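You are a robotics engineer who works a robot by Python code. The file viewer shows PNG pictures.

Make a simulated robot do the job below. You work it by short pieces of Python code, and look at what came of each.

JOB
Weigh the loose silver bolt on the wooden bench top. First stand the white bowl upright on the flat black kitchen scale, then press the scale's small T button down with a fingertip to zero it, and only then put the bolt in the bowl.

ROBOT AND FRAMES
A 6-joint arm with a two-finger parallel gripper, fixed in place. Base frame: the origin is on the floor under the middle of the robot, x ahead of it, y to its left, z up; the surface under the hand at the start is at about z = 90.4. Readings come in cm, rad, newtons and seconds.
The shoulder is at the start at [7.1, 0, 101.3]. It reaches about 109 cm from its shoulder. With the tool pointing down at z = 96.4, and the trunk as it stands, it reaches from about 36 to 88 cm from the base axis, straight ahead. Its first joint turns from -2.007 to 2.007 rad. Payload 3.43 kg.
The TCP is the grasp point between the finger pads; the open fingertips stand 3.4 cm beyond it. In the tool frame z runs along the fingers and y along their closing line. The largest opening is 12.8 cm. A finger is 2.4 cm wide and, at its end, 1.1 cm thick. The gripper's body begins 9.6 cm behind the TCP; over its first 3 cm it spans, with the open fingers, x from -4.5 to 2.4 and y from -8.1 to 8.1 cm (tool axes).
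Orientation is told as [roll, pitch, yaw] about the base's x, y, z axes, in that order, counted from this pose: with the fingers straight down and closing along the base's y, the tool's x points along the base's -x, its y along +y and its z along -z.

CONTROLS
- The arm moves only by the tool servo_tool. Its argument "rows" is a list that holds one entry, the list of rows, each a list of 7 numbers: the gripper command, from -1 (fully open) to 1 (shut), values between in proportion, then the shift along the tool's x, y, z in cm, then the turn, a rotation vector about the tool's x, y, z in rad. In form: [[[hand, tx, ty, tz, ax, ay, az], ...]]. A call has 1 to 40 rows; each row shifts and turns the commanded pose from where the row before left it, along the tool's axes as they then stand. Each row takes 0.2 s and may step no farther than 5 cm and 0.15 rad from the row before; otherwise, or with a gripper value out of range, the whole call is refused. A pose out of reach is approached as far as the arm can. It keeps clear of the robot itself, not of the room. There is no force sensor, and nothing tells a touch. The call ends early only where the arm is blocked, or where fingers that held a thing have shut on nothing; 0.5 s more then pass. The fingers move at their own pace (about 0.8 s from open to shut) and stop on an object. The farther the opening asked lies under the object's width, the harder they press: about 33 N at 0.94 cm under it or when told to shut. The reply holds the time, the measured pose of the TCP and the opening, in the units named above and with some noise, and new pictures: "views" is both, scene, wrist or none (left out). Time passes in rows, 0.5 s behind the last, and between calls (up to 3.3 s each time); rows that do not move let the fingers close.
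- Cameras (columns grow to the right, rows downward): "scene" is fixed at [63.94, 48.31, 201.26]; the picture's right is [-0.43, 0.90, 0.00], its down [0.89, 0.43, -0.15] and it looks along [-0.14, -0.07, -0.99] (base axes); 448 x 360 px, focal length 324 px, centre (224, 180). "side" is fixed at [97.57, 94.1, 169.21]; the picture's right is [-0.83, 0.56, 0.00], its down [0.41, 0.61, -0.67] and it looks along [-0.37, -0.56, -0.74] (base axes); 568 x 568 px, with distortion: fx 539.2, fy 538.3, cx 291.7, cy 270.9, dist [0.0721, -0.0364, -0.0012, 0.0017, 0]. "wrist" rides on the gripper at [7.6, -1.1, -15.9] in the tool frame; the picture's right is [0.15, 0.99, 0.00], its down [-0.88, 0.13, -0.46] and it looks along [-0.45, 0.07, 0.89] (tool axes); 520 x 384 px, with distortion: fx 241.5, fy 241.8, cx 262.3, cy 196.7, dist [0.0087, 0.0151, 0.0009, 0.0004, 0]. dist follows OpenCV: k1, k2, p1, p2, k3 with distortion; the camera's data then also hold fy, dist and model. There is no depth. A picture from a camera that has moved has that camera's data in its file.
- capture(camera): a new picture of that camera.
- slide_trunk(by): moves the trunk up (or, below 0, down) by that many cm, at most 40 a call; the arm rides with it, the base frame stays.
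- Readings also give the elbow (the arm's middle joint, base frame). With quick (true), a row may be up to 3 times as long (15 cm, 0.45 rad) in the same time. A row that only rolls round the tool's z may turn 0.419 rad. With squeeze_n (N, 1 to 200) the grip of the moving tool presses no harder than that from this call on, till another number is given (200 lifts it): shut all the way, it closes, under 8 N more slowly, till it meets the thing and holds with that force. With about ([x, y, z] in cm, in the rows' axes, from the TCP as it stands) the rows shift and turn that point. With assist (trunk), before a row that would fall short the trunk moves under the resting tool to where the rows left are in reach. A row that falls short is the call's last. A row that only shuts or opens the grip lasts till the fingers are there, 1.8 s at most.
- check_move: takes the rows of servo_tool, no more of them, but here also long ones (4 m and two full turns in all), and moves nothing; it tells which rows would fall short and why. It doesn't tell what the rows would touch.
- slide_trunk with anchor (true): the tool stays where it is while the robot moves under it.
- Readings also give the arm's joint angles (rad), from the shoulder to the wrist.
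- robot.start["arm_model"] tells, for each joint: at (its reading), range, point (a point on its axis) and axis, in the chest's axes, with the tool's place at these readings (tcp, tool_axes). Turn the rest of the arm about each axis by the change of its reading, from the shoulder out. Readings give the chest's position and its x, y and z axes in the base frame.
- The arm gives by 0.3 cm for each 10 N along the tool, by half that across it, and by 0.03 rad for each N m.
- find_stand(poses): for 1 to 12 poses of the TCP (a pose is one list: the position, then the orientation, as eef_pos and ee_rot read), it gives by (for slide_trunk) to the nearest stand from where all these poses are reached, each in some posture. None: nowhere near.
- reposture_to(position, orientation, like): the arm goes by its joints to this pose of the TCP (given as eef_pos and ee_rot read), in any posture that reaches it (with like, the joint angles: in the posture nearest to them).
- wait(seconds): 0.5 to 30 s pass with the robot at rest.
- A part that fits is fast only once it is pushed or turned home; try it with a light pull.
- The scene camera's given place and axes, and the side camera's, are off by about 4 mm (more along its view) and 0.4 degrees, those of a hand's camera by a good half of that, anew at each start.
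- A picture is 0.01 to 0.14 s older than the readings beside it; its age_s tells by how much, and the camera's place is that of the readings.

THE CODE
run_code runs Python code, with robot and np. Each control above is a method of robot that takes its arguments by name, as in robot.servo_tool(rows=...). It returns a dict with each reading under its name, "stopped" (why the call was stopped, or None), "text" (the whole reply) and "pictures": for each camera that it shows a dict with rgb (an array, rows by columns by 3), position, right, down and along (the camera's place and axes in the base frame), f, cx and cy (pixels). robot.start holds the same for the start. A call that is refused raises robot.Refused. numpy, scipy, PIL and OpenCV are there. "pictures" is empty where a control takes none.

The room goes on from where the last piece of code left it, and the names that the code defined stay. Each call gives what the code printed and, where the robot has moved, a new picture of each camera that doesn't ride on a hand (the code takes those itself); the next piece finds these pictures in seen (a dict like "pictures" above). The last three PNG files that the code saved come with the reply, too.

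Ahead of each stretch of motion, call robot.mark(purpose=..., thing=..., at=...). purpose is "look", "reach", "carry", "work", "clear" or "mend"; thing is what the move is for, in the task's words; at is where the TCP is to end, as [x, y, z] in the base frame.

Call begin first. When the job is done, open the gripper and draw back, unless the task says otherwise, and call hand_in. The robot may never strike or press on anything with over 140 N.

Request:
begin()

```text
The code runs in /workdir/runs/start0.
time_s: 0.0
eef_pos: [65.49, 0.88, 119.5]
ee_rot: [0.002, -0.001, 0.0]
grip_width: 12.81
joint angles: [-0.016, 0.3, 0.0, 1.272, 0.0, 1.569, 0.016]
elbow: [23.47, 0.25, 140.17]
trunk travel left (down, up): [-52.8, 26.2]
chest position: [7.12, -0.02, 101.78]
chest axes: [[1.0, 0.0004, 0.0], [-0.0004, 1.0, 0.0], [0.0, 0.0, 1.0]]
at 0 s; pictures: scene, side
```

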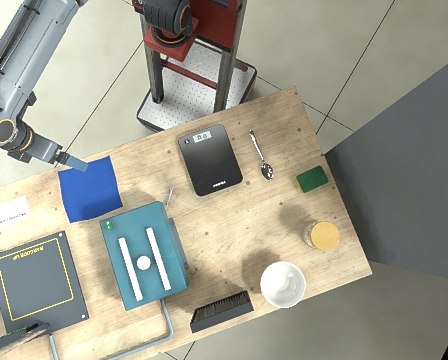

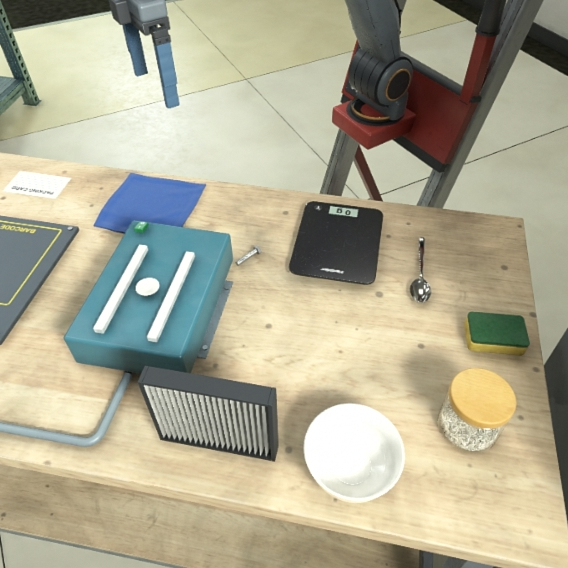

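```python
from PIL import Image
import cv2
print(robot.start.keys())
print(robot.start['text'])
print(robot.start['arm_model'])
P={}
for c in ['scene','side','wrist']:
    r=robot.capture(camera=c); P[c]=r['pictures'][c]
    print({k:v for k,v in P[c].items() if k!='rgb'})
def up(p,name,box=None,s=3):
    im=Image.fromarray(np.asarray(p['rgb'],dtype=np.uint8))
    if box: im=im.crop(box)
    im.resize((int(im.width*s),int(im.height*s)),Image.BICUBIC).save(name)
up(P['scene'],'scene.png',None,3);up(P['side'],'side.png',None,2.2);up(P['wrist'],'wrist.png',None,2)
```

```text
dict_keys(['stopped', 'text', 'time_s', 'eef_pos', 'ee_rot', 'grip_width', 'joint angles', 'elbow', 'trunk travel left (down, up)', 'chest position', 'chest axes', 'pictures', 'arm_model'])
time_s: 0.0
eef_pos: [65.49, 0.88, 119.5]
ee_rot: [0.002, -0.001, 0.0]
grip_width: 12.81
joint angles: [-0.016, 0.3, 0.0, 1.272, 0.0, 1.569, 0.016]
elbow: [23.47, 0.25, 140.17]
trunk travel left (down, up): [-52.8, 26.2]
chest position: [7.12, -0.02, 101.78]
chest axes: [[1.0, 0.0004, 0.0], [-0.0004, 1.0, 0.0], [0.0, 0.0, 1.0]]
{'at': [-0.01553, 0.30107, 0.0, 1.27217, 0.0, 1.56835, 0.01501], 'range': [[-1.95477, 1.95477], [-0.31416, 2.70526], [0.0, 0.0], [0.03491, 2.56563], [-2.86234, 2.86234], [-2.00713, 2.00713], [-3.00197, 3.00197]], 'point': [[0.0, 0.0, -10.39], [0.0, 0.0, -0.39], [3.73, 0.06, 11.64], [16.37, 0.25, 38.5], [29.82, 0.46, 42.58], [58.37, 0.9, 42.51], [58.37, 0.9, 35.51]], 'axis': [[0.0, 0.0, -1.0], [-0.0155, 0.9999, 0.0], [0.0, 0.0, 0.0], [-0.0155, 0.9999, 0.0], [0.9999, 0.0155, -0.0024], [-0.0155, 0.9999, 0.0], [0.0001, 0.0, -1.0]], 'slides': [False, False, False, False, False, False, False], 'tcp': [58.38, 0.9, 17.41], 'tool_axes': [[-1.0, -0.0004, -0.0001], [-0.0004, 1.0, 0.0], [0.0001, 0.0, -1.0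]]}
{'position': array([ 63.94,  48.31, 201.26]), 'right': array([-0.4302,  0.9027,  0.    ]), 'down': array([ 0.8923,  0.4252, -0.1517]), 'along': array([-0.1369, -0.0652, -0.9884]), 'f': 324.0, 'cx': 224.0, 'cy': 180.0, 'age_s': 0.021}
{'position': array([ 97.57,  94.1 , 169.21]), 'right': array([-0.8307,  0.5568,  0.    ]), 'down': array([ 0.4117,  0.6142, -0.6732]), 'along': array([-0.3748, -0.5592, -0.7395]), 'f': 539.2, 'cx': 291.7, 'cy': 270.9, 'fy': 538.3, 'dist': array([ 0.0721, -0.0364, -0.0012,  0.0017,  0.    ]), 'model': 'radial', 'age_s': 0.029}
{'position': array([ 57.87,  -0.23, 135.57]), 'right': array([-1.469e-01,  9.891e-01, -5.000e-04]), 'down': array([0.8805, 0.1311, 0.4555]), 'along': array([ 0.4507,  0.0665, -0.8902]), 'f': 241.5, 'cx': 262.3, 'cy': 196.7, 'fy': 241.8, 'dist': array([0.0087, 0.0151, 0.0009, 0.0004, 0.    ]), 'model': 'radial', 'age_s': 0.015}
at 0 s; pictures: scene.png, side.png, wrist.png
```

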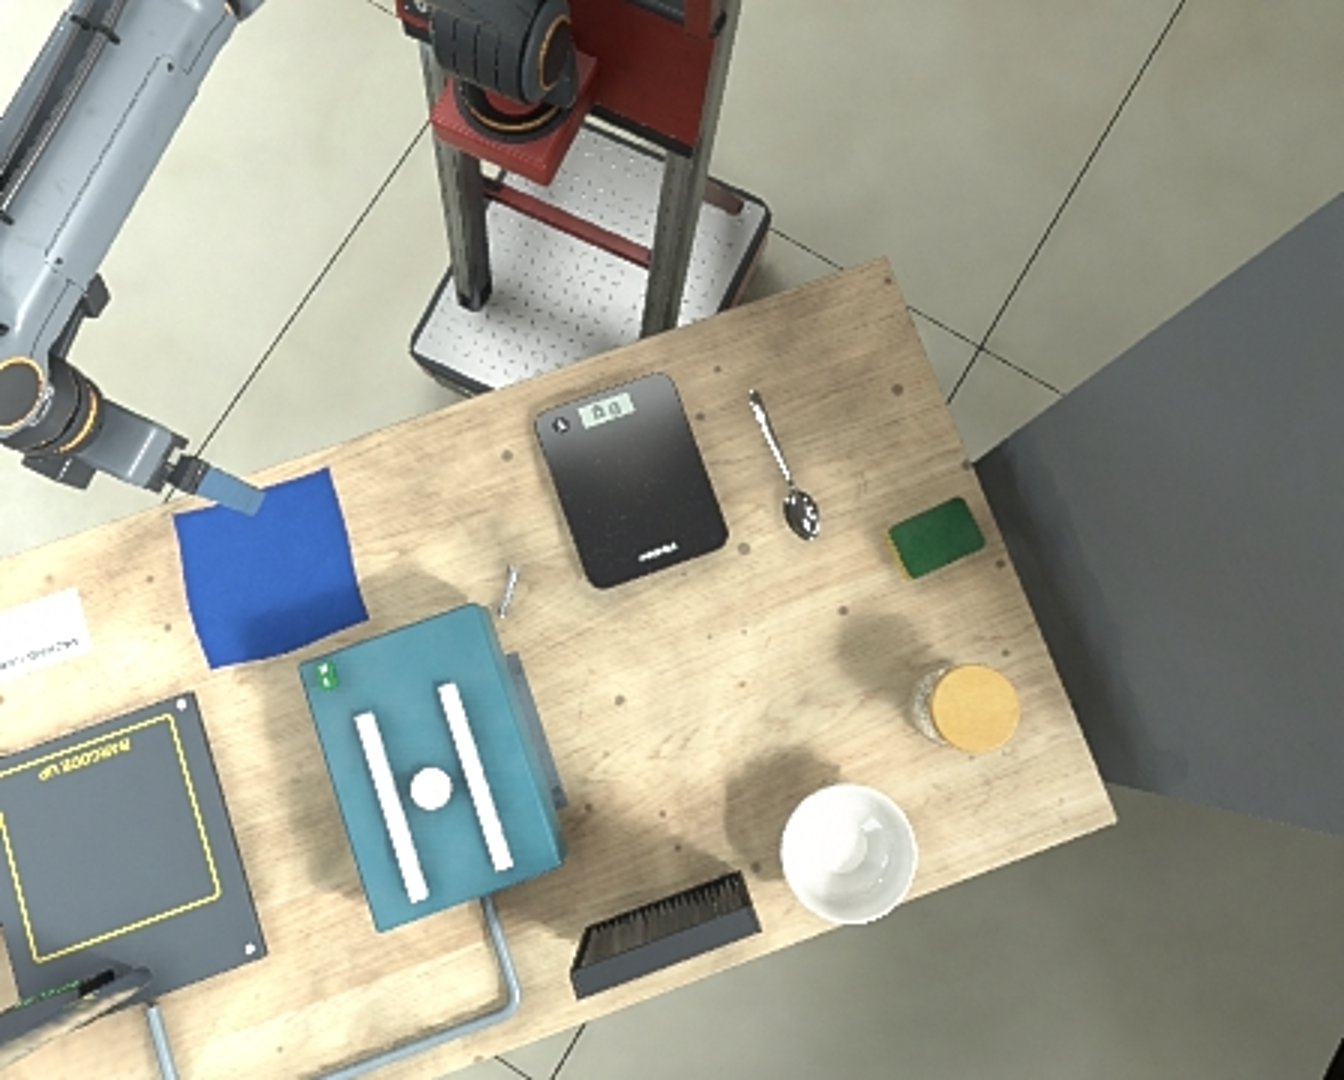

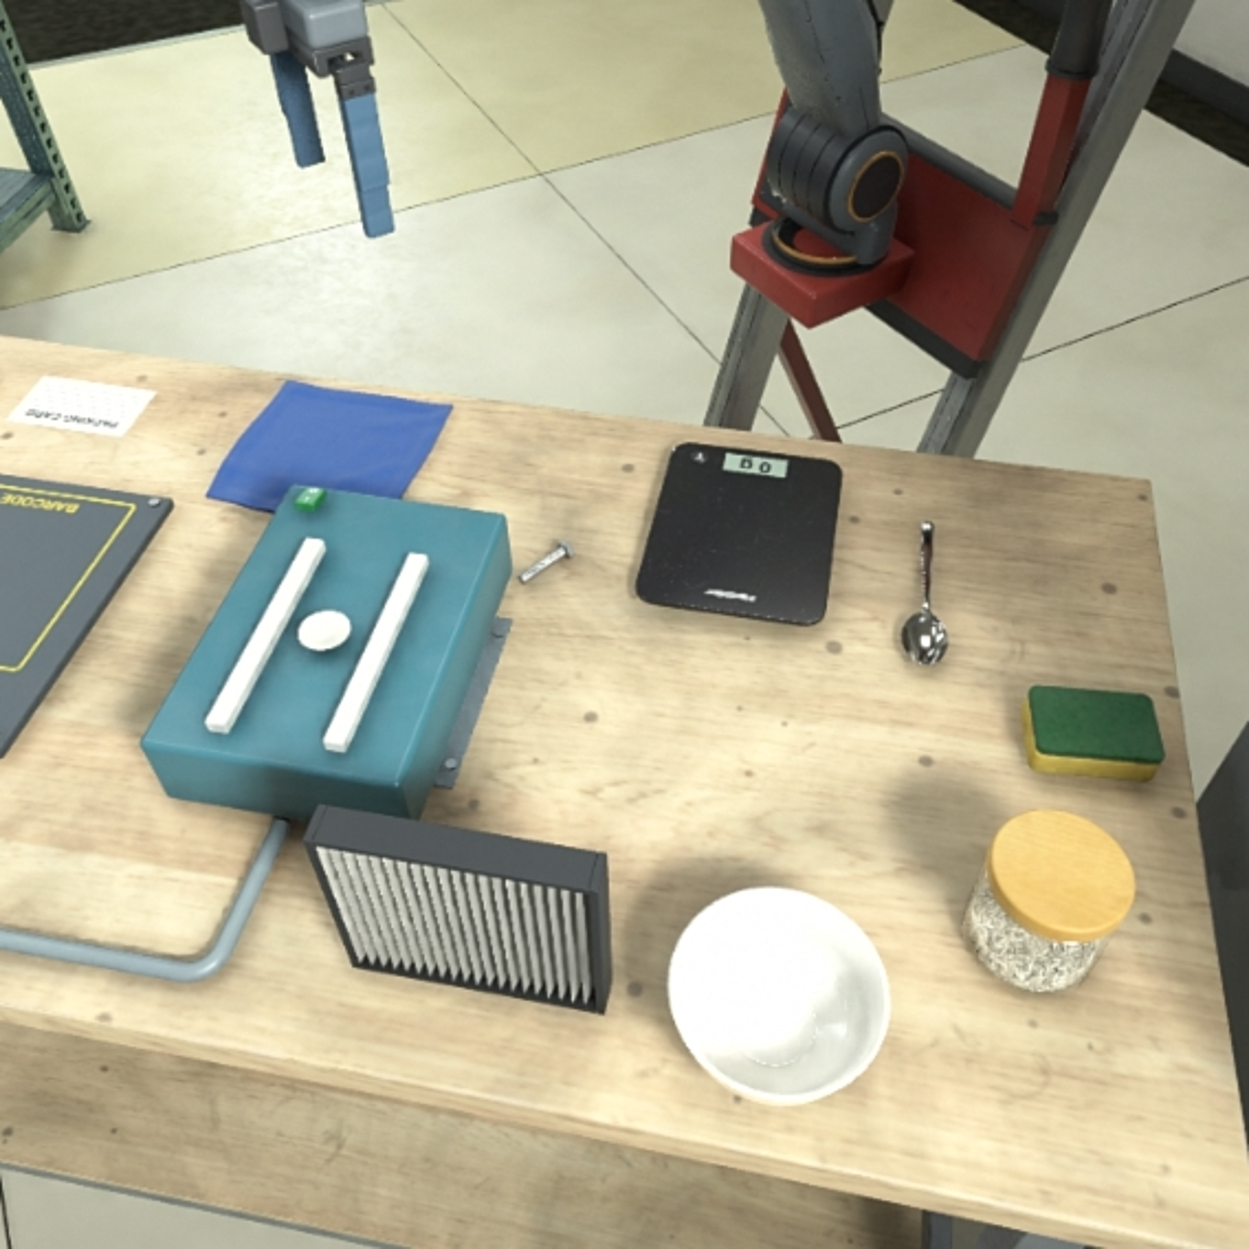

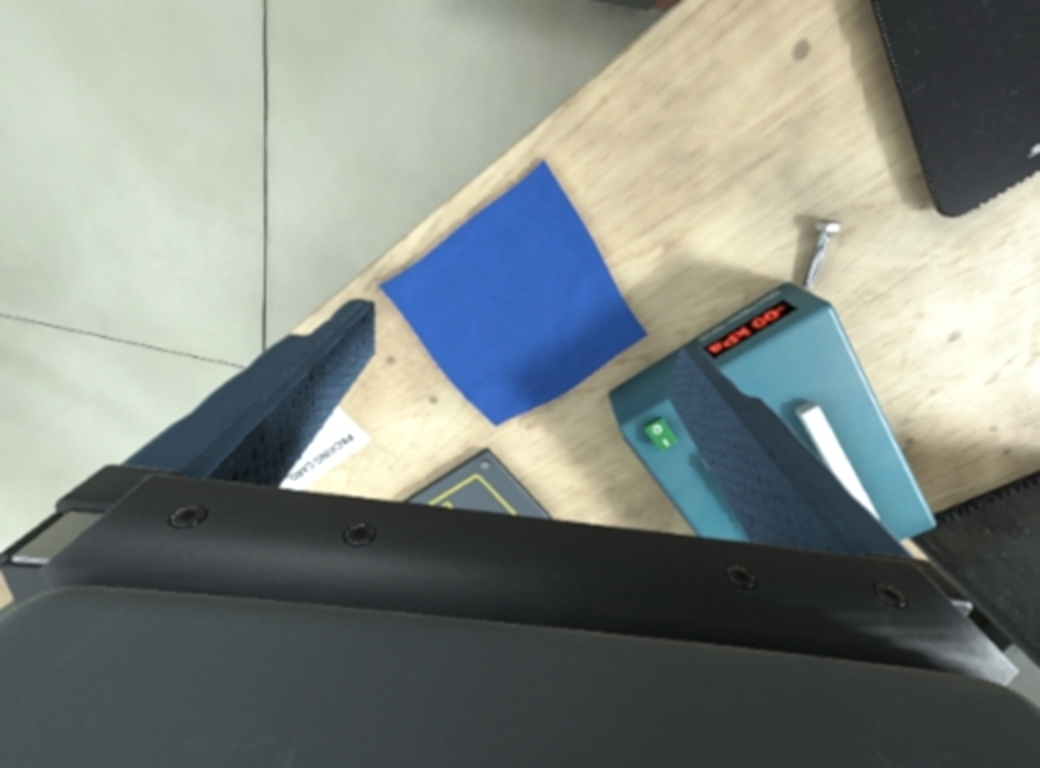

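```python
def avg(c,n=8):
    ims=[];
    for i in range(n):
        p=robot.capture(camera=c)['pictures'][c]; ims.append(np.asarray(p['rgb'],float))
    p=dict(p); p['rgb']=np.mean(ims,0).round().astype(np.uint8); return p
for c in ['scene','side','wrist']: P[c]=avg(c)
def KD(p):
    K=np.array([[p['f'],0,p['cx']],[0,p.get('fy',p['f']),p['cy']],[0,0,1.]])
    return K,np.array(p.get('dist',np.zeros(5)),float)
def Rc(p):
    M=np.array([p['right'],p['down'],p['along']],float).T
    u,s,vt=np.linalg.svd(M); return u@vt
def ray(p,u,v):
    K,D=KD(p); x=cv2.undistortPoints(np.array([[[u,v]]],float),K,D)[0,0]
    d=Rc(p)@np.array([x[0],x[1],1]); return np.array(p['position'],float),d/np.linalg.norm(d)
def onz(p,u,v,z):
    o,d=ray(p,u,v); return o+d*(z-o[2])/d[2]
def proj(p,X):
    K,D=KD(p); Xc=(np.atleast_2d(np.array(X,float))-p['position'])@Rc(p)
    return cv2.projectPoints(Xc,np.zeros(3),np.zeros(3),K,D)[0][:,0]
def tri(obs):
    A=np.zeros((3,3));b=np.zeros(3);rs=[]
    for p,u,v in obs:
        o,d=ray(p,u,v);M=np.eye(3)-np.outer(d,d);A+=M;b+=M@o;rs.append((o,M))
    X=np.linalg.solve(A,b);return X.round(2),[round(float(np.linalg.norm(M@(X-o))),2) for o,M in rs]
from PIL import ImageDraw
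def crop(p,name,box,s,pts=None,gamma=1,step=10):
    a=np.asarray(p['rgb'],float)/255; a=(a**gamma*255).astype(np.uint8)
    im=Image.fromarray(a).crop(box); im=im.resize((im.width*s,im.height*s),Image.BICUBIC)
    d=ImageDraw.Draw(im)
    for u in range((box[0]//step+1)*step,box[2],step):
        x=(u-box[0]+.5)*s; d.line([x,0,x,8],fill='red'); d.text((x+2,8),str(u),fill='red')
    for v in range((box[1]//step+1)*step,box[3],step):
        y=(v-box[1]+.5)*s; d.line([0,y,8,y],fill='red'); d.text((10,y-4),str(v),fill='red')
    if pts is not None:
        for u,v in pts:
            x=(u-box[0]+.5)*s;y=(v-box[1]+.5)*s; d.ellipse([x-1.5,y-1.5,x+1.5,y+1.5],fill='magenta')
    im.save(name)
crop(P['scene'],'a.png',(155,115,255,215),10)
crop(P['side'],'b.png',(225,185,395,300),7)
crop(P['side'],'c.png',(285,385,425,520),7,gamma=3)
```

```text
at 0 s; pictures: a.png, b.png, c.png
```

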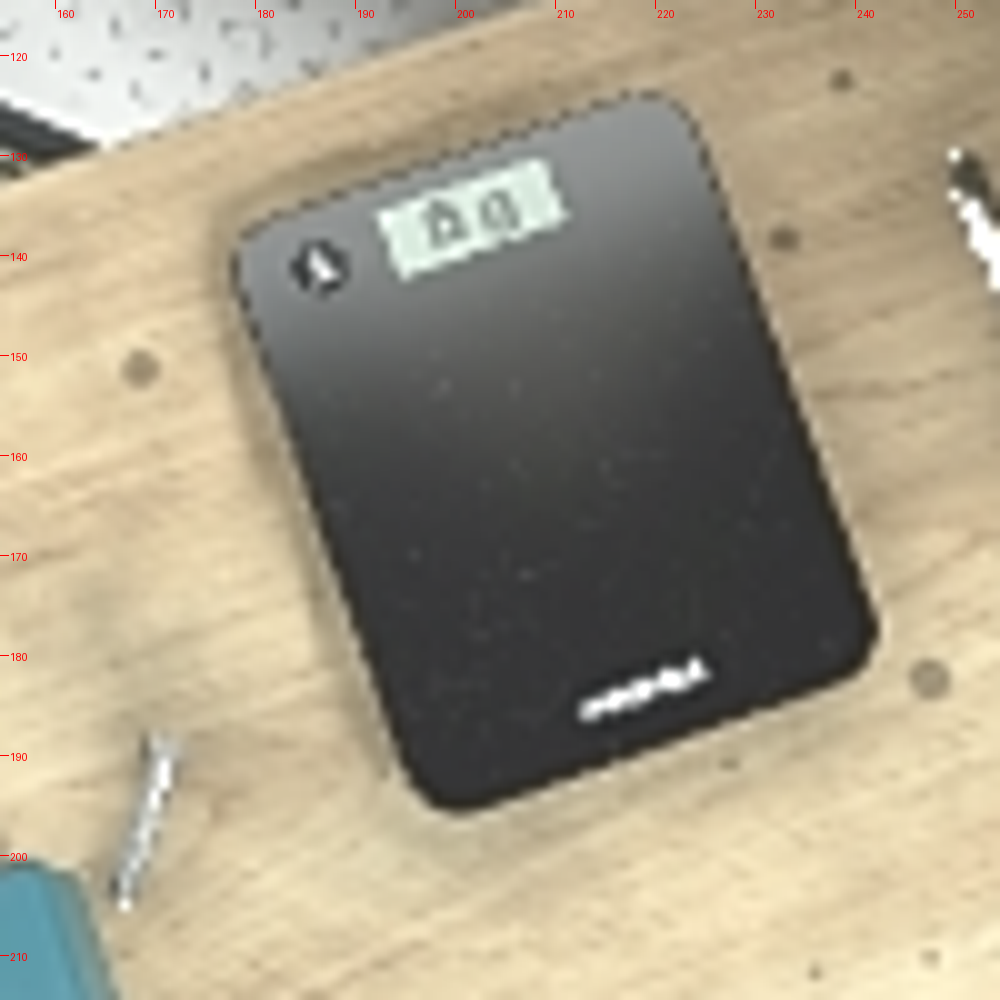

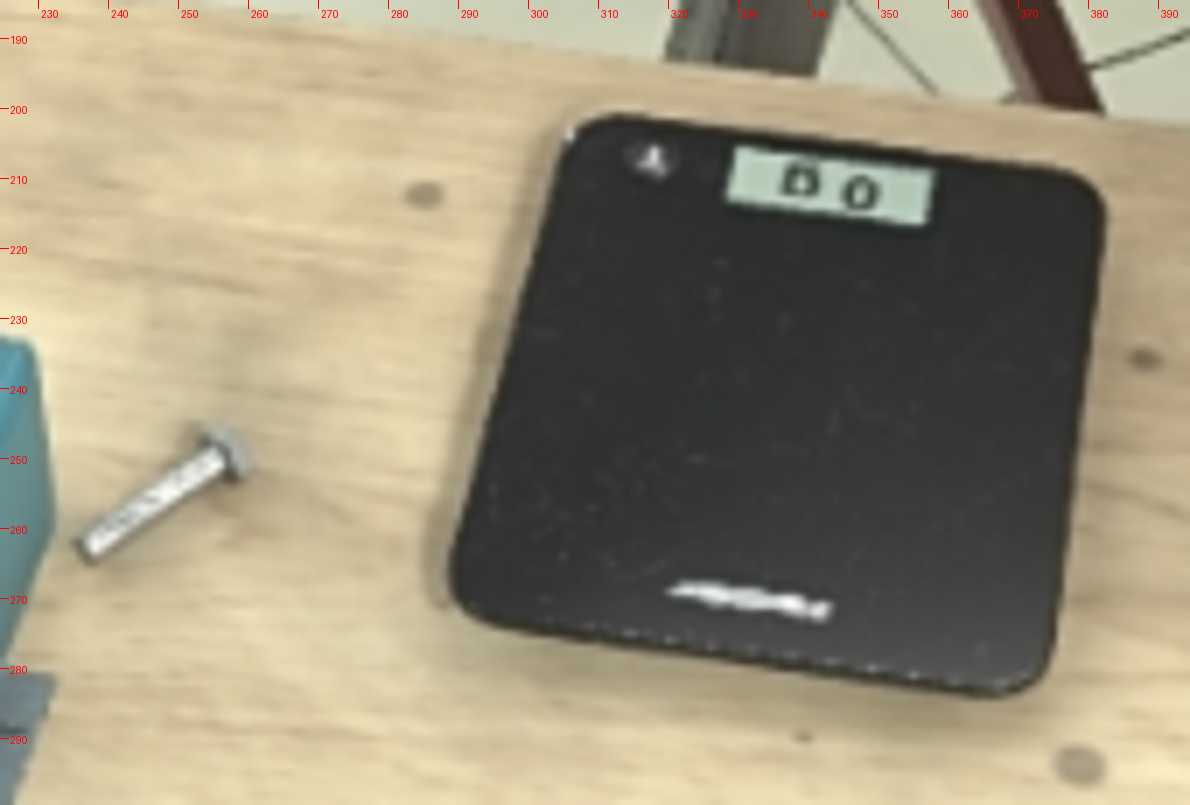

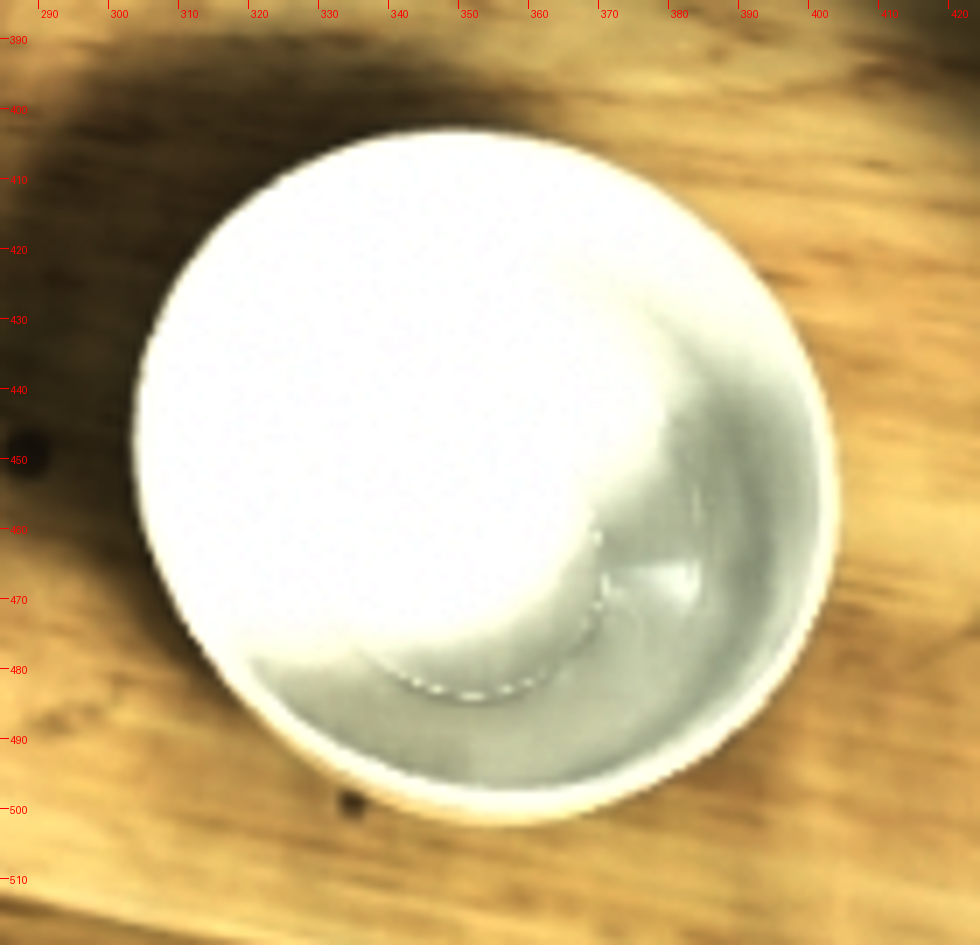

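```python
S,D_,W=P['scene'],P['side'],P['wrist']
print('knot1',tri([(S,168.5,151.3),(D_,285,212.4)]),tri([(S,168.5,151.3),(D_,285,212.4),(W,400,24.3)]))
print('knot2',tri([(S,247.5,182.3),(D_,379,293.9)]))
print('knot3',tri([(S,232.8,138.4),(D_,388,235.8)]))
print('knot4',tri([(S,619/3-.5,700/3-.5),(D_,590.5/2.2-.5,717/2.2-.5)]))
print('knot5',tri([(S,843/3-.5,610.5/3-.5),(D_,925.5/2.2-.5,761/2.2-.5)]))
print('knot6',tri([(S,756/3-.5,867/3-.5),(D_,635/2.2-.5,989/2.2-.5)]))
print('button',tri([(S,186.5,141.2),(D_,317.8,207.3)]))
print('logo',tri([(S,219,183.4),(D_,331.8,270)]))
for a,b in [((192.2,135.5),(329.6,205.3)),((209,130),(358.1,208.7)),((211.3,136.5),(357,216.8)),((194.5,142.7),(328,213.3))]:
    print('disp',tri([(S,*a),(D_,*b)]))
print('bolt head',tri([(S,171,189),(D_,256.8,249.3)]),tri([(S,171,189),(D_,256.8,249.3),(W,413.5,113.5)]))
print('bolt tip',tri([(S,166.4,205),(D_,236.6,263.2)]))
crop(S,'a.png',(240,245,325,320),12,gamma=2.5)
crop(W,'b.png',(370,70,500,190),8)
crop(S,'c.png',(90,180,270,345),6)
```

```text
knot1 (array([48.01, 18.41, 89.18]), [0.52, 0.52]) (array([48.46, 19.2 , 90.42]), [0.7, 0.64, 0.3])
knot2 (array([46.06, 48.35, 89.38]), [0.53, 0.53])
knot3 (array([33.97, 36.95, 89.28]), [0.56, 0.56])
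knot4 (array([67.94, 42.92, 89.54]), [0.47, 0.47])
knot5 (array([47.77, 61.61, 89.51]), [0.58, 0.58])
knot6 (array([77.81, 64.53, 89.71]), [0.51, 0.51])
button (array([42.38, 22.98, 91.25]), [0.54, 0.54])
logo (array([50.97, 39.68, 91.31]), [0.57, 0.57])
disp (array([39.7 , 23.8 , 91.13]), [0.6, 0.6])
disp (array([35.38, 28.3 , 91.3 ]), [0.57, 0.57])
disp (array([37.08, 30.04, 91.09]), [0.54, 0.54])
disp (array([41.64, 25.73, 91.17]), [0.54, 0.54])
bolt head (array([59.67, 25.51, 90.03]), [0.49, 0.49]) (array([60.09, 26.27, 91.44]), [0.79, 0.57, 0.36])
bolt tip (array([65.21, 26.66, 90.16]), [0.4, 0.4])
at 0 s; pictures: a.png, b.png, c.png
```

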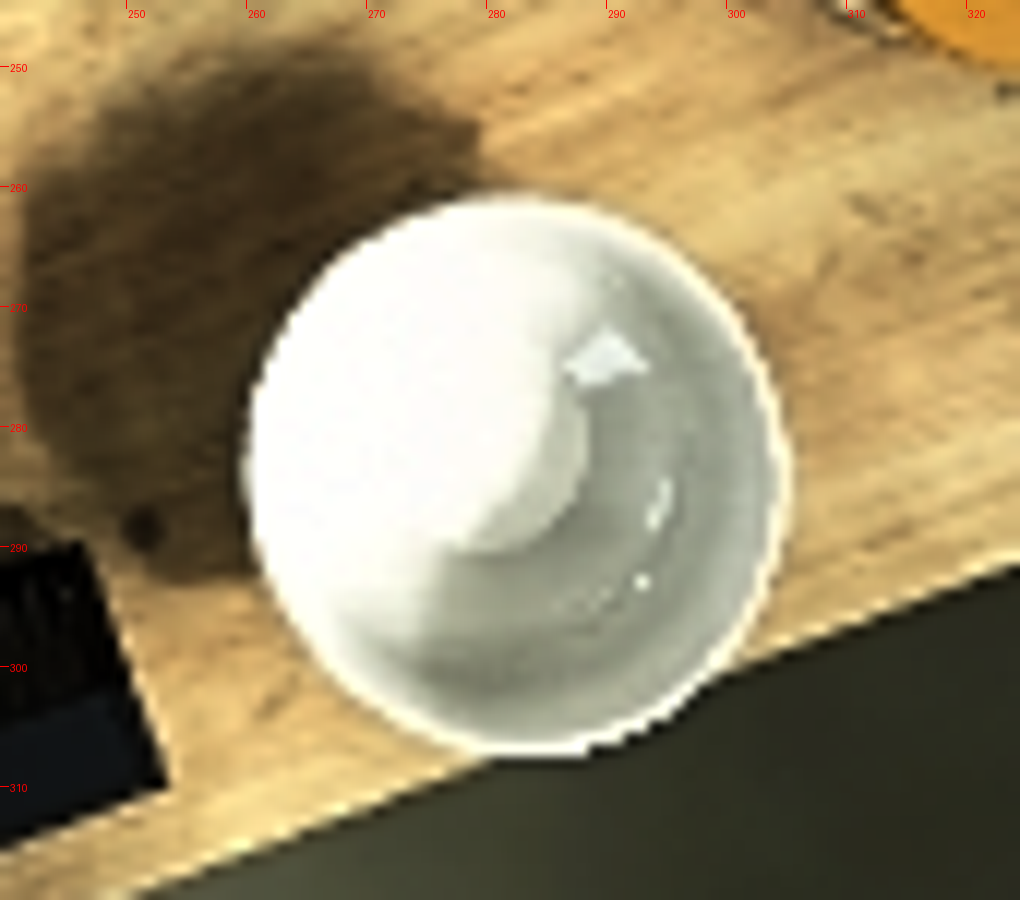

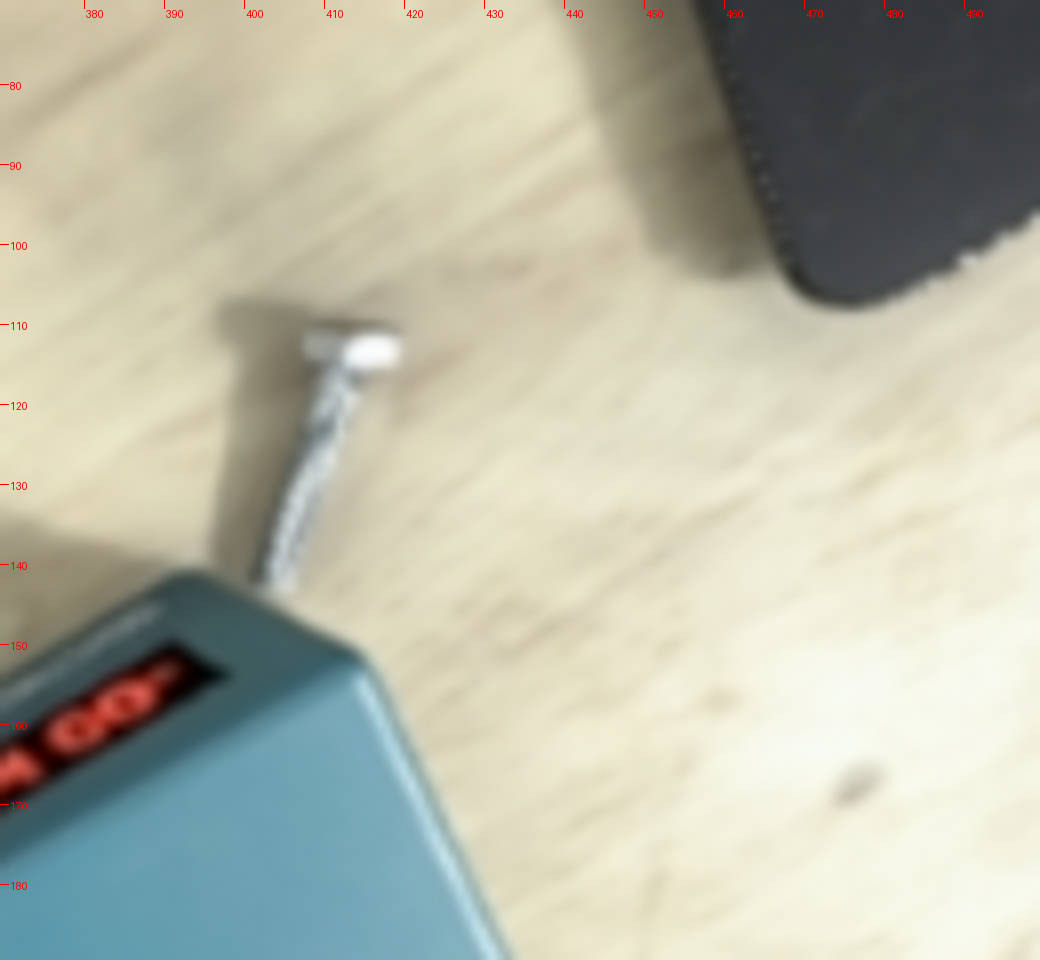

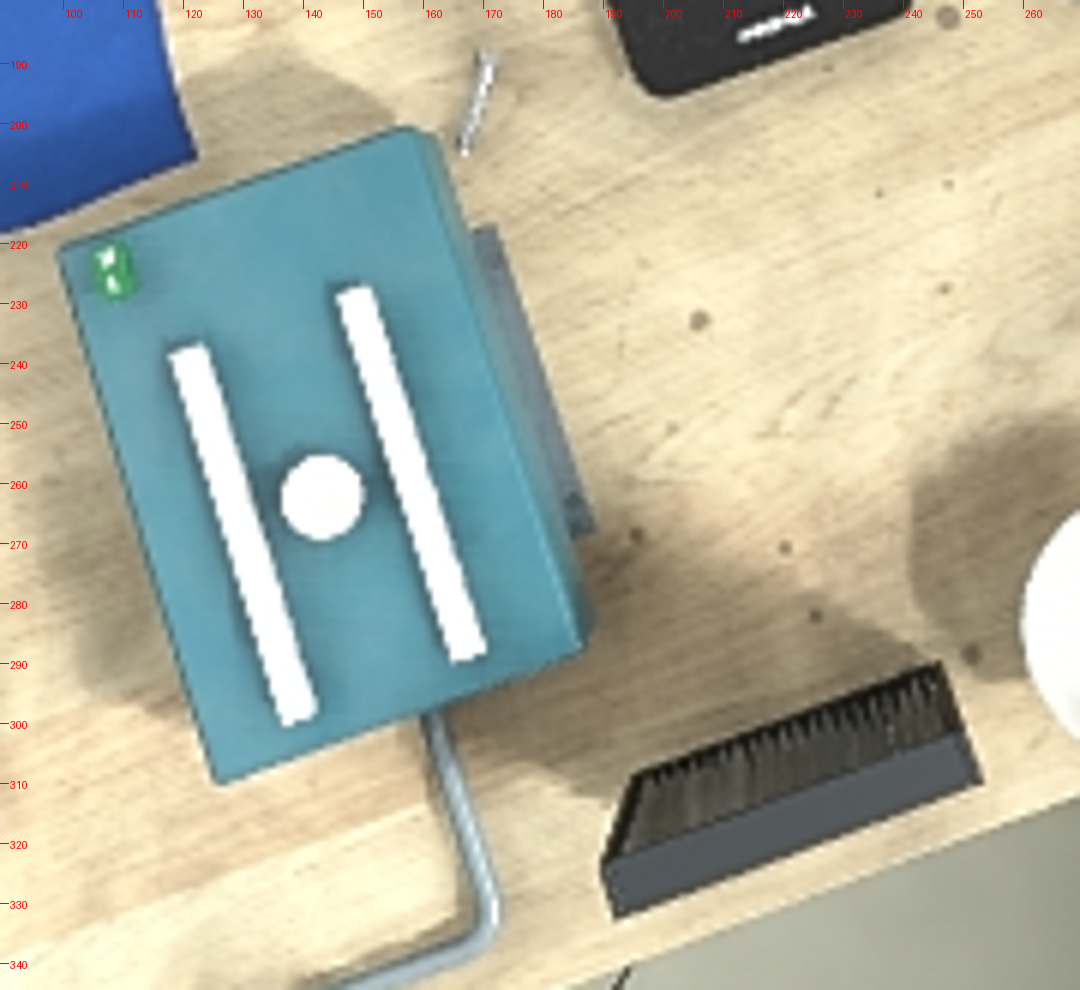

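```python
def ortho(p,z,x0,x1,y0,y1,s):
    xs=np.arange(x0,x1,1/s)+.5/s;ys=np.arange(y0,y1,1/s)+.5/s
    X,Y=np.meshgrid(xs,ys,indexing='ij')
    pts=np.c_[X.ravel(),Y.ravel(),np.full(X.size,z)]
    K,Dd=KD(p);Xc=(pts-p['position'])@Rc(p);x=Xc[:,0]/Xc[:,2];y=Xc[:,1]/Xc[:,2];r2=x*x+y*y
    k=1+Dd[0]*r2+Dd[1]*r2*r2
    u=K[0,0]*(x*k+2*Dd[2]*x*y+Dd[3]*(r2+2*x*x))+K[0,2];v=K[1,1]*(y*k+Dd[2]*(r2+2*y*y)+2*Dd[3]*x*y)+K[1,2]
    bad=(Xc[:,2]<0)|(r2>3);u[bad]=-10
    return cv2.remap(np.asarray(p['rgb'],np.uint8),u.reshape(X.shape).astype(np.float32),v.reshape(X.shape).astype(np.float32),cv2.INTER_CUBIC)
Image.fromarray(np.hstack([ortho(p,90.4,35,105,-20,50,7) for p in (S,D_,W)])).save('a.png')
crop(D_,'b.png',(0,0,240,260),5,step=20)
crop(S,'c.png',(0,120,140,260),8)
```

```text
at 0 s; pictures: a.png, b.png, c.png
```

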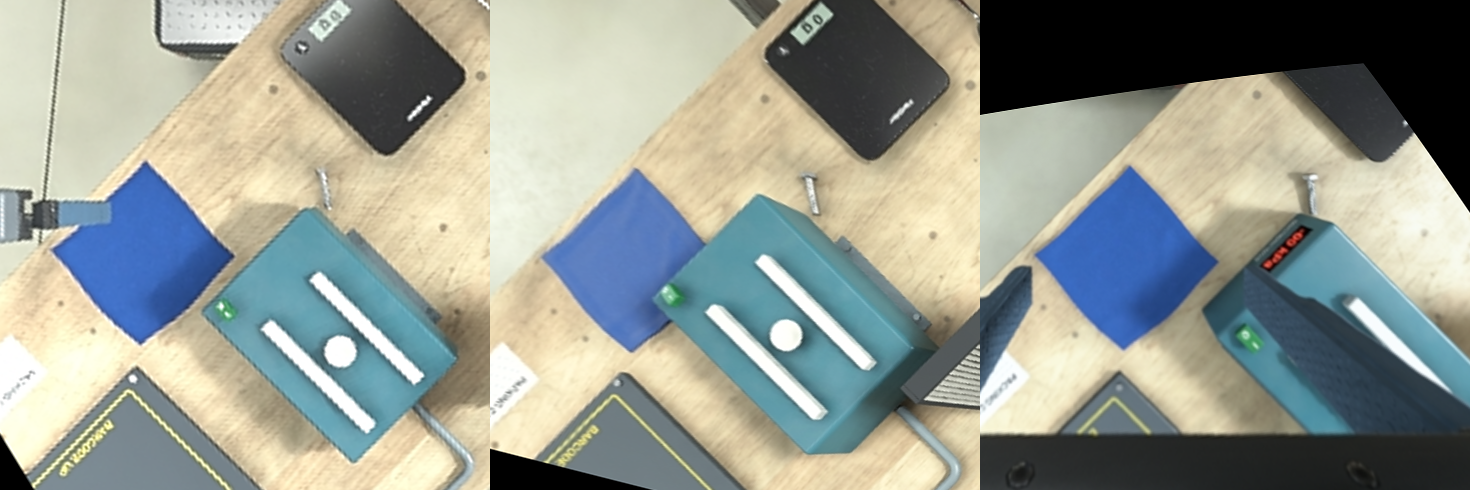

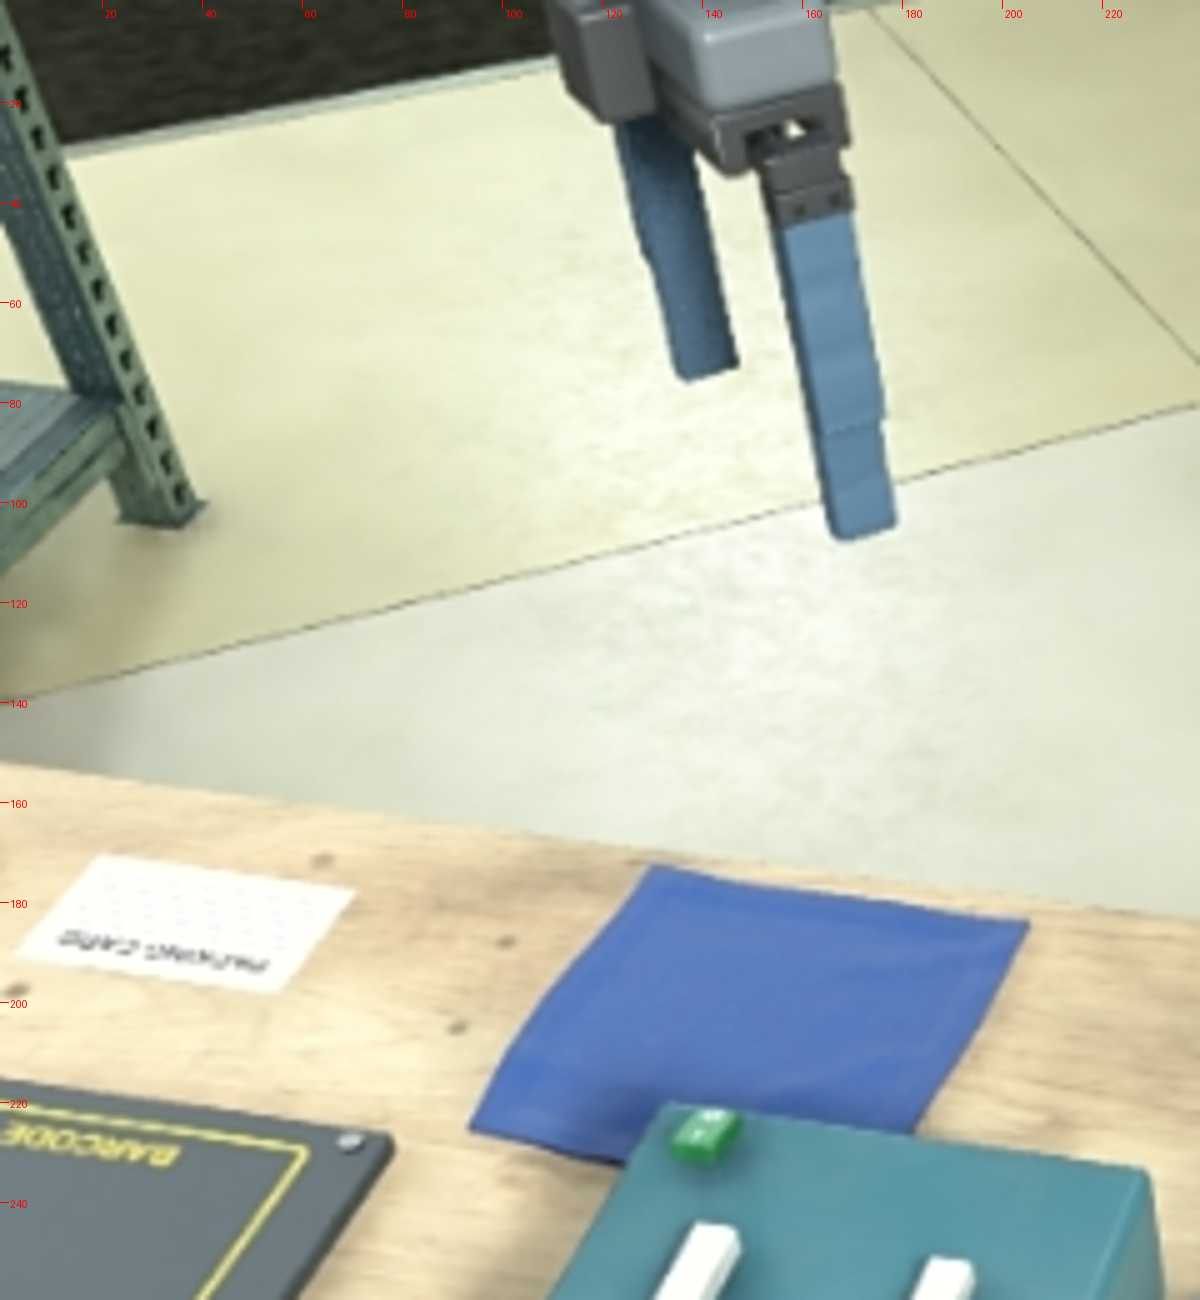

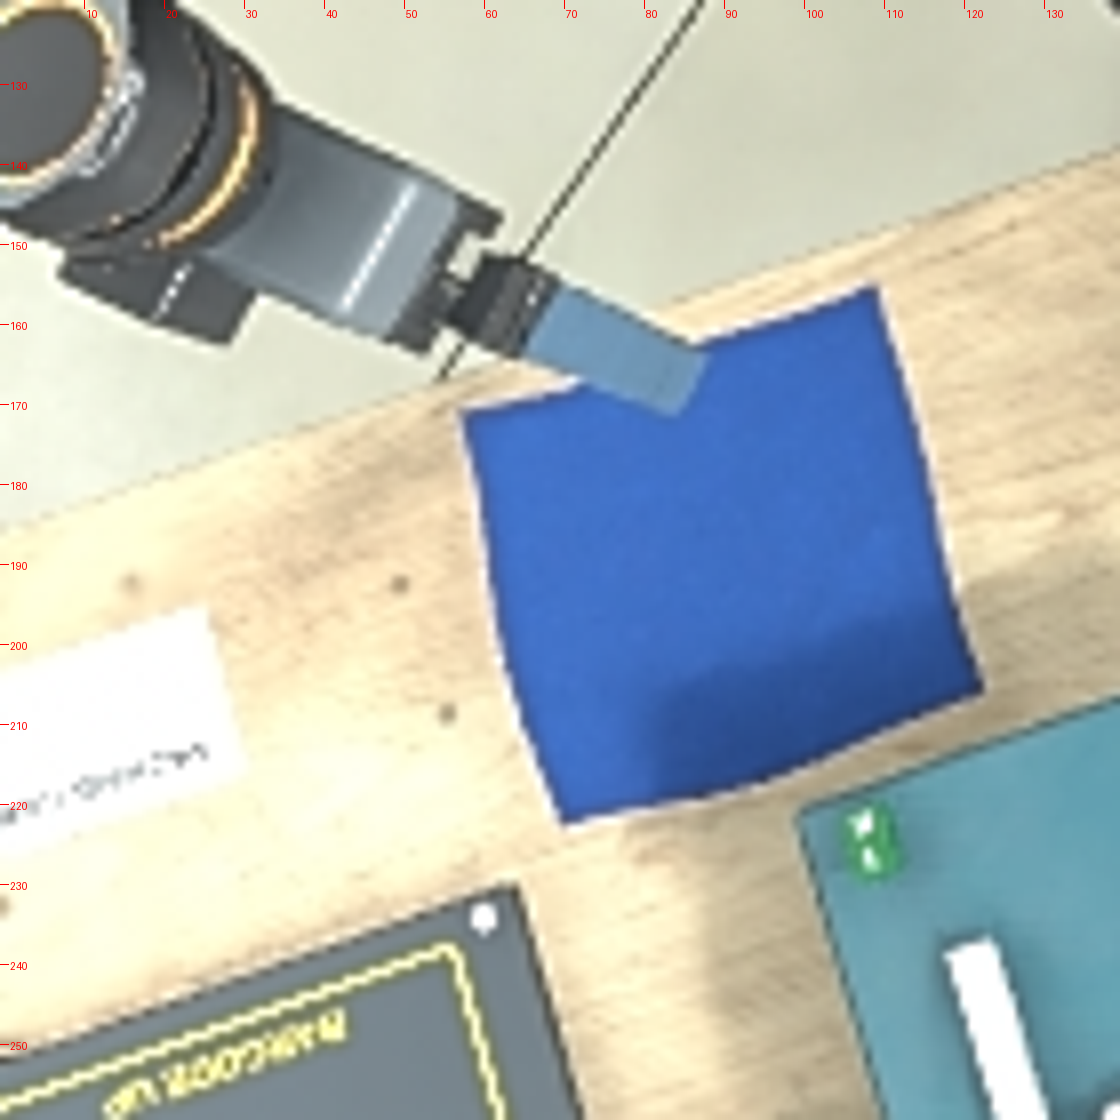

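```python
crop(W,'a.png',(150,60,360,260),6)
crop(D_,'b.png',(50,210,300,480),5)
```

```text
at 0 s; pictures: a.png, b.png
```

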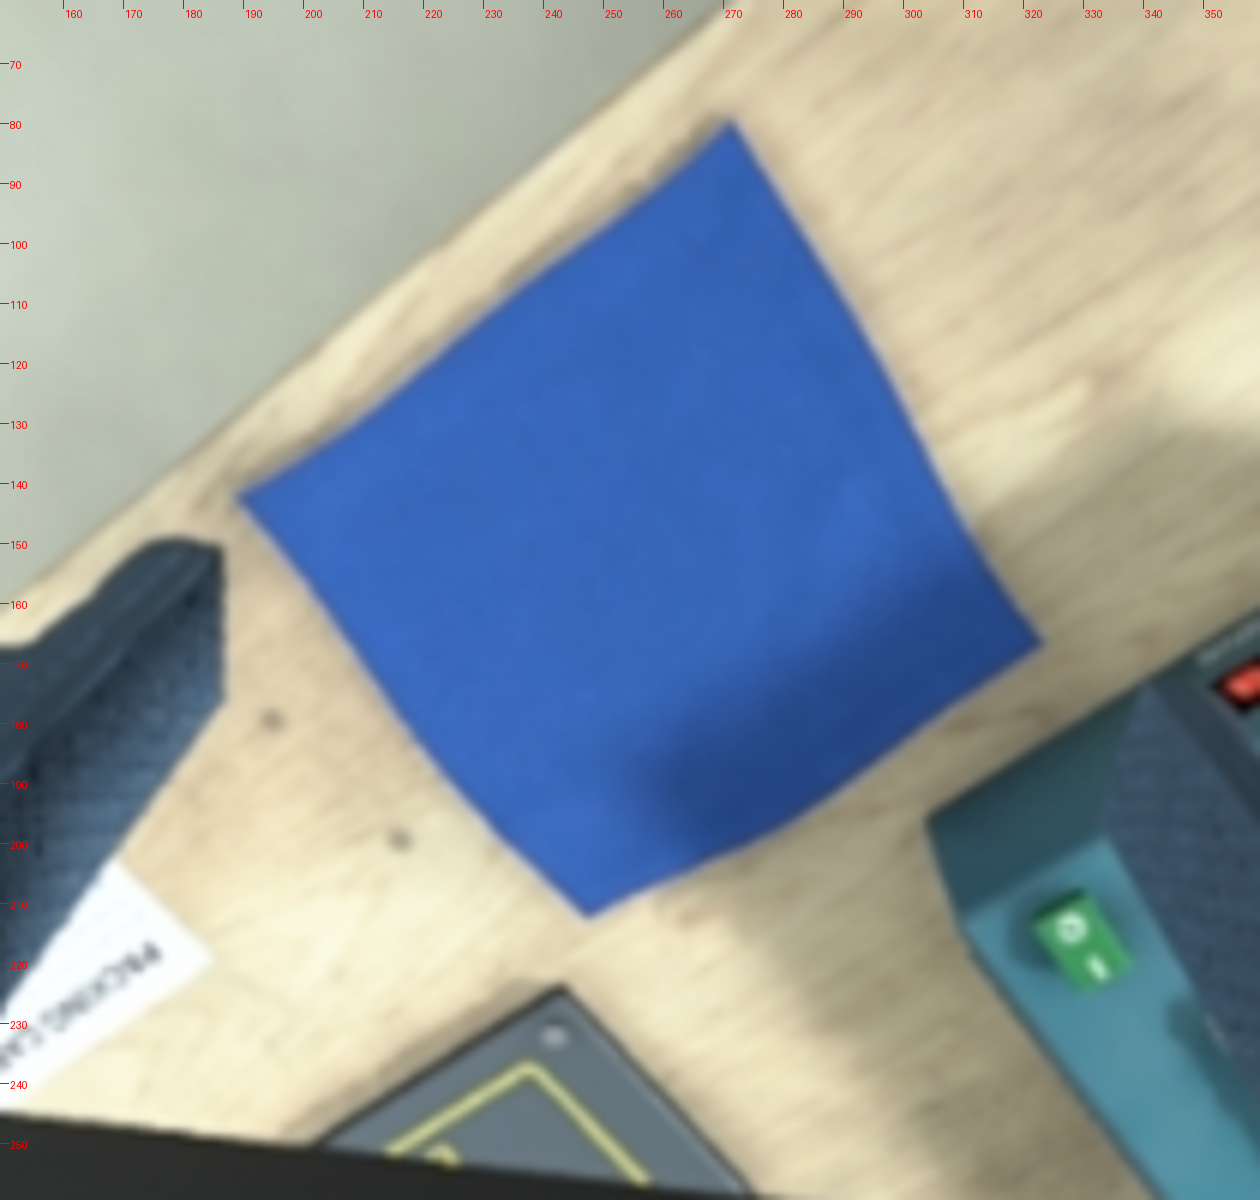

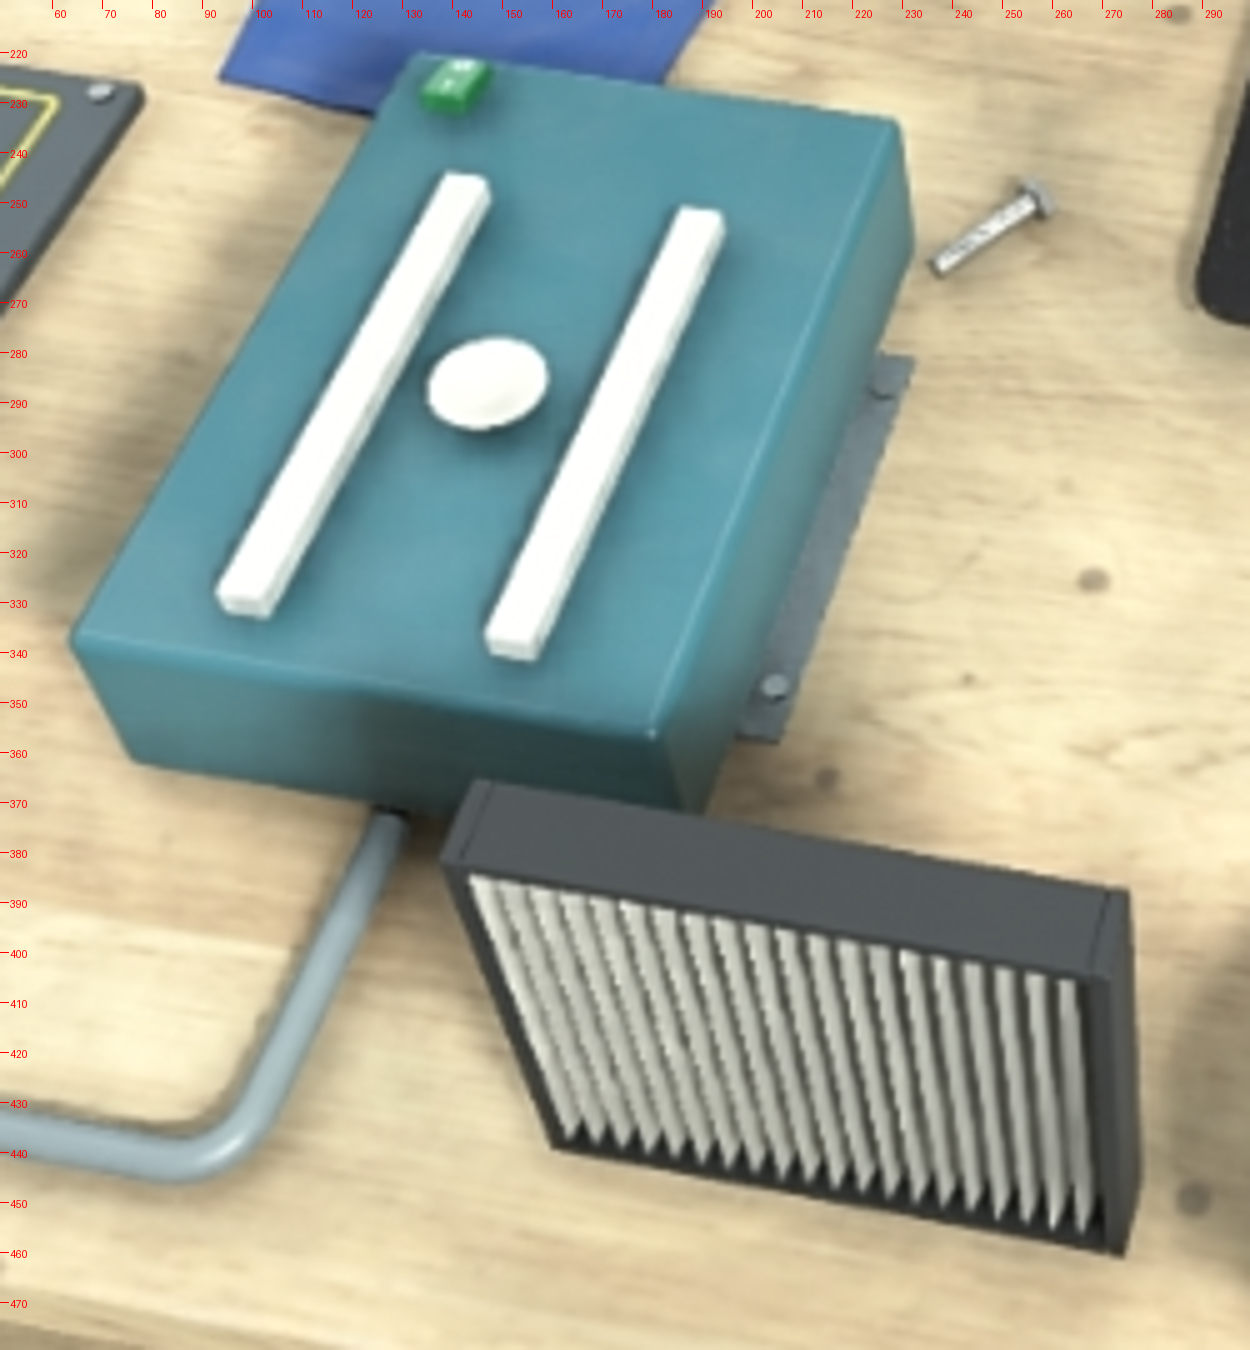

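```python
from scipy.spatial.transform import Rotation as Rot
from scipy.optimize import least_squares
R0=np.diag([-1.,1,-1])
def Rtool(rpy): return Rot.from_euler('xyz',rpy).as_matrix()@R0
def state(n=6):
    rs=[robot.capture(camera='wrist') for i in range(n)]
    return rs
rs=state(); print(rs[0].keys()); print([ (r.get('eef_pos'),r.get('ee_rot'),r['pictures']['wrist']['position']) for r in rs])
tcp0=np.array(robot.start['eef_pos']);Rt0=Rtool(robot.start['ee_rot'])
for y in (-7.5,-6.4,6.4,7.5):
  for x in (-1.2,1.2):
    X=tcp0+Rt0@[x,y,3.4]; print(x,y,[proj(p,X)[0].round(1) for p in (S,D_,W)])
```

```text
dict_keys(['stopped', 'text', 'taken', 'pictures'])
[(None, None, array([ 57.87,  -0.23, 135.57])), (None, None, array([ 57.87,  -0.23, 135.57])), (None, None, array([ 57.87,  -0.23, 135.57])), (None, None, array([ 57.87,  -0.23, 135.57])), (None, None, array([ 57.87,  -0.23, 135.57])), (None, None, array([ 57.87,  -0.23, 135.57]))]
-1.2 -7.5 [array([ 35.8, 150.4]), array([136.7,  73.2]), array([174.4, 174.2])]
1.2 -7.5 [array([ 40.3, 142.6]), array([148.2,  69.9]), array([173.9, 147.2])]
-1.2 -6.4 [array([ 39.3, 152.1]), array([139. ,  75.6]), array([187.3, 176. ])]
1.2 -6.4 [array([ 43.8, 144.3]), array([150.5,  72.3]), array([187.5, 149.1])]
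-1.2 6.4 [array([ 80.8, 172.2]), array([167.6, 105.1]), array([330.5, 195.5])]
1.2 6.4 [array([ 85.2, 164.3]), array([179.5, 101.3]), array([338.2, 170.7])]
-1.2 7.5 [array([ 84.4, 174. ]), array([170.2, 107.9]), array([342.3, 197.1])]
1.2 7.5 [array([ 88.8, 166. ]), array([182.2, 104. ]), array([350.6, 172.5])]
at 0 s; pictures: none, as the robot has not moved
```

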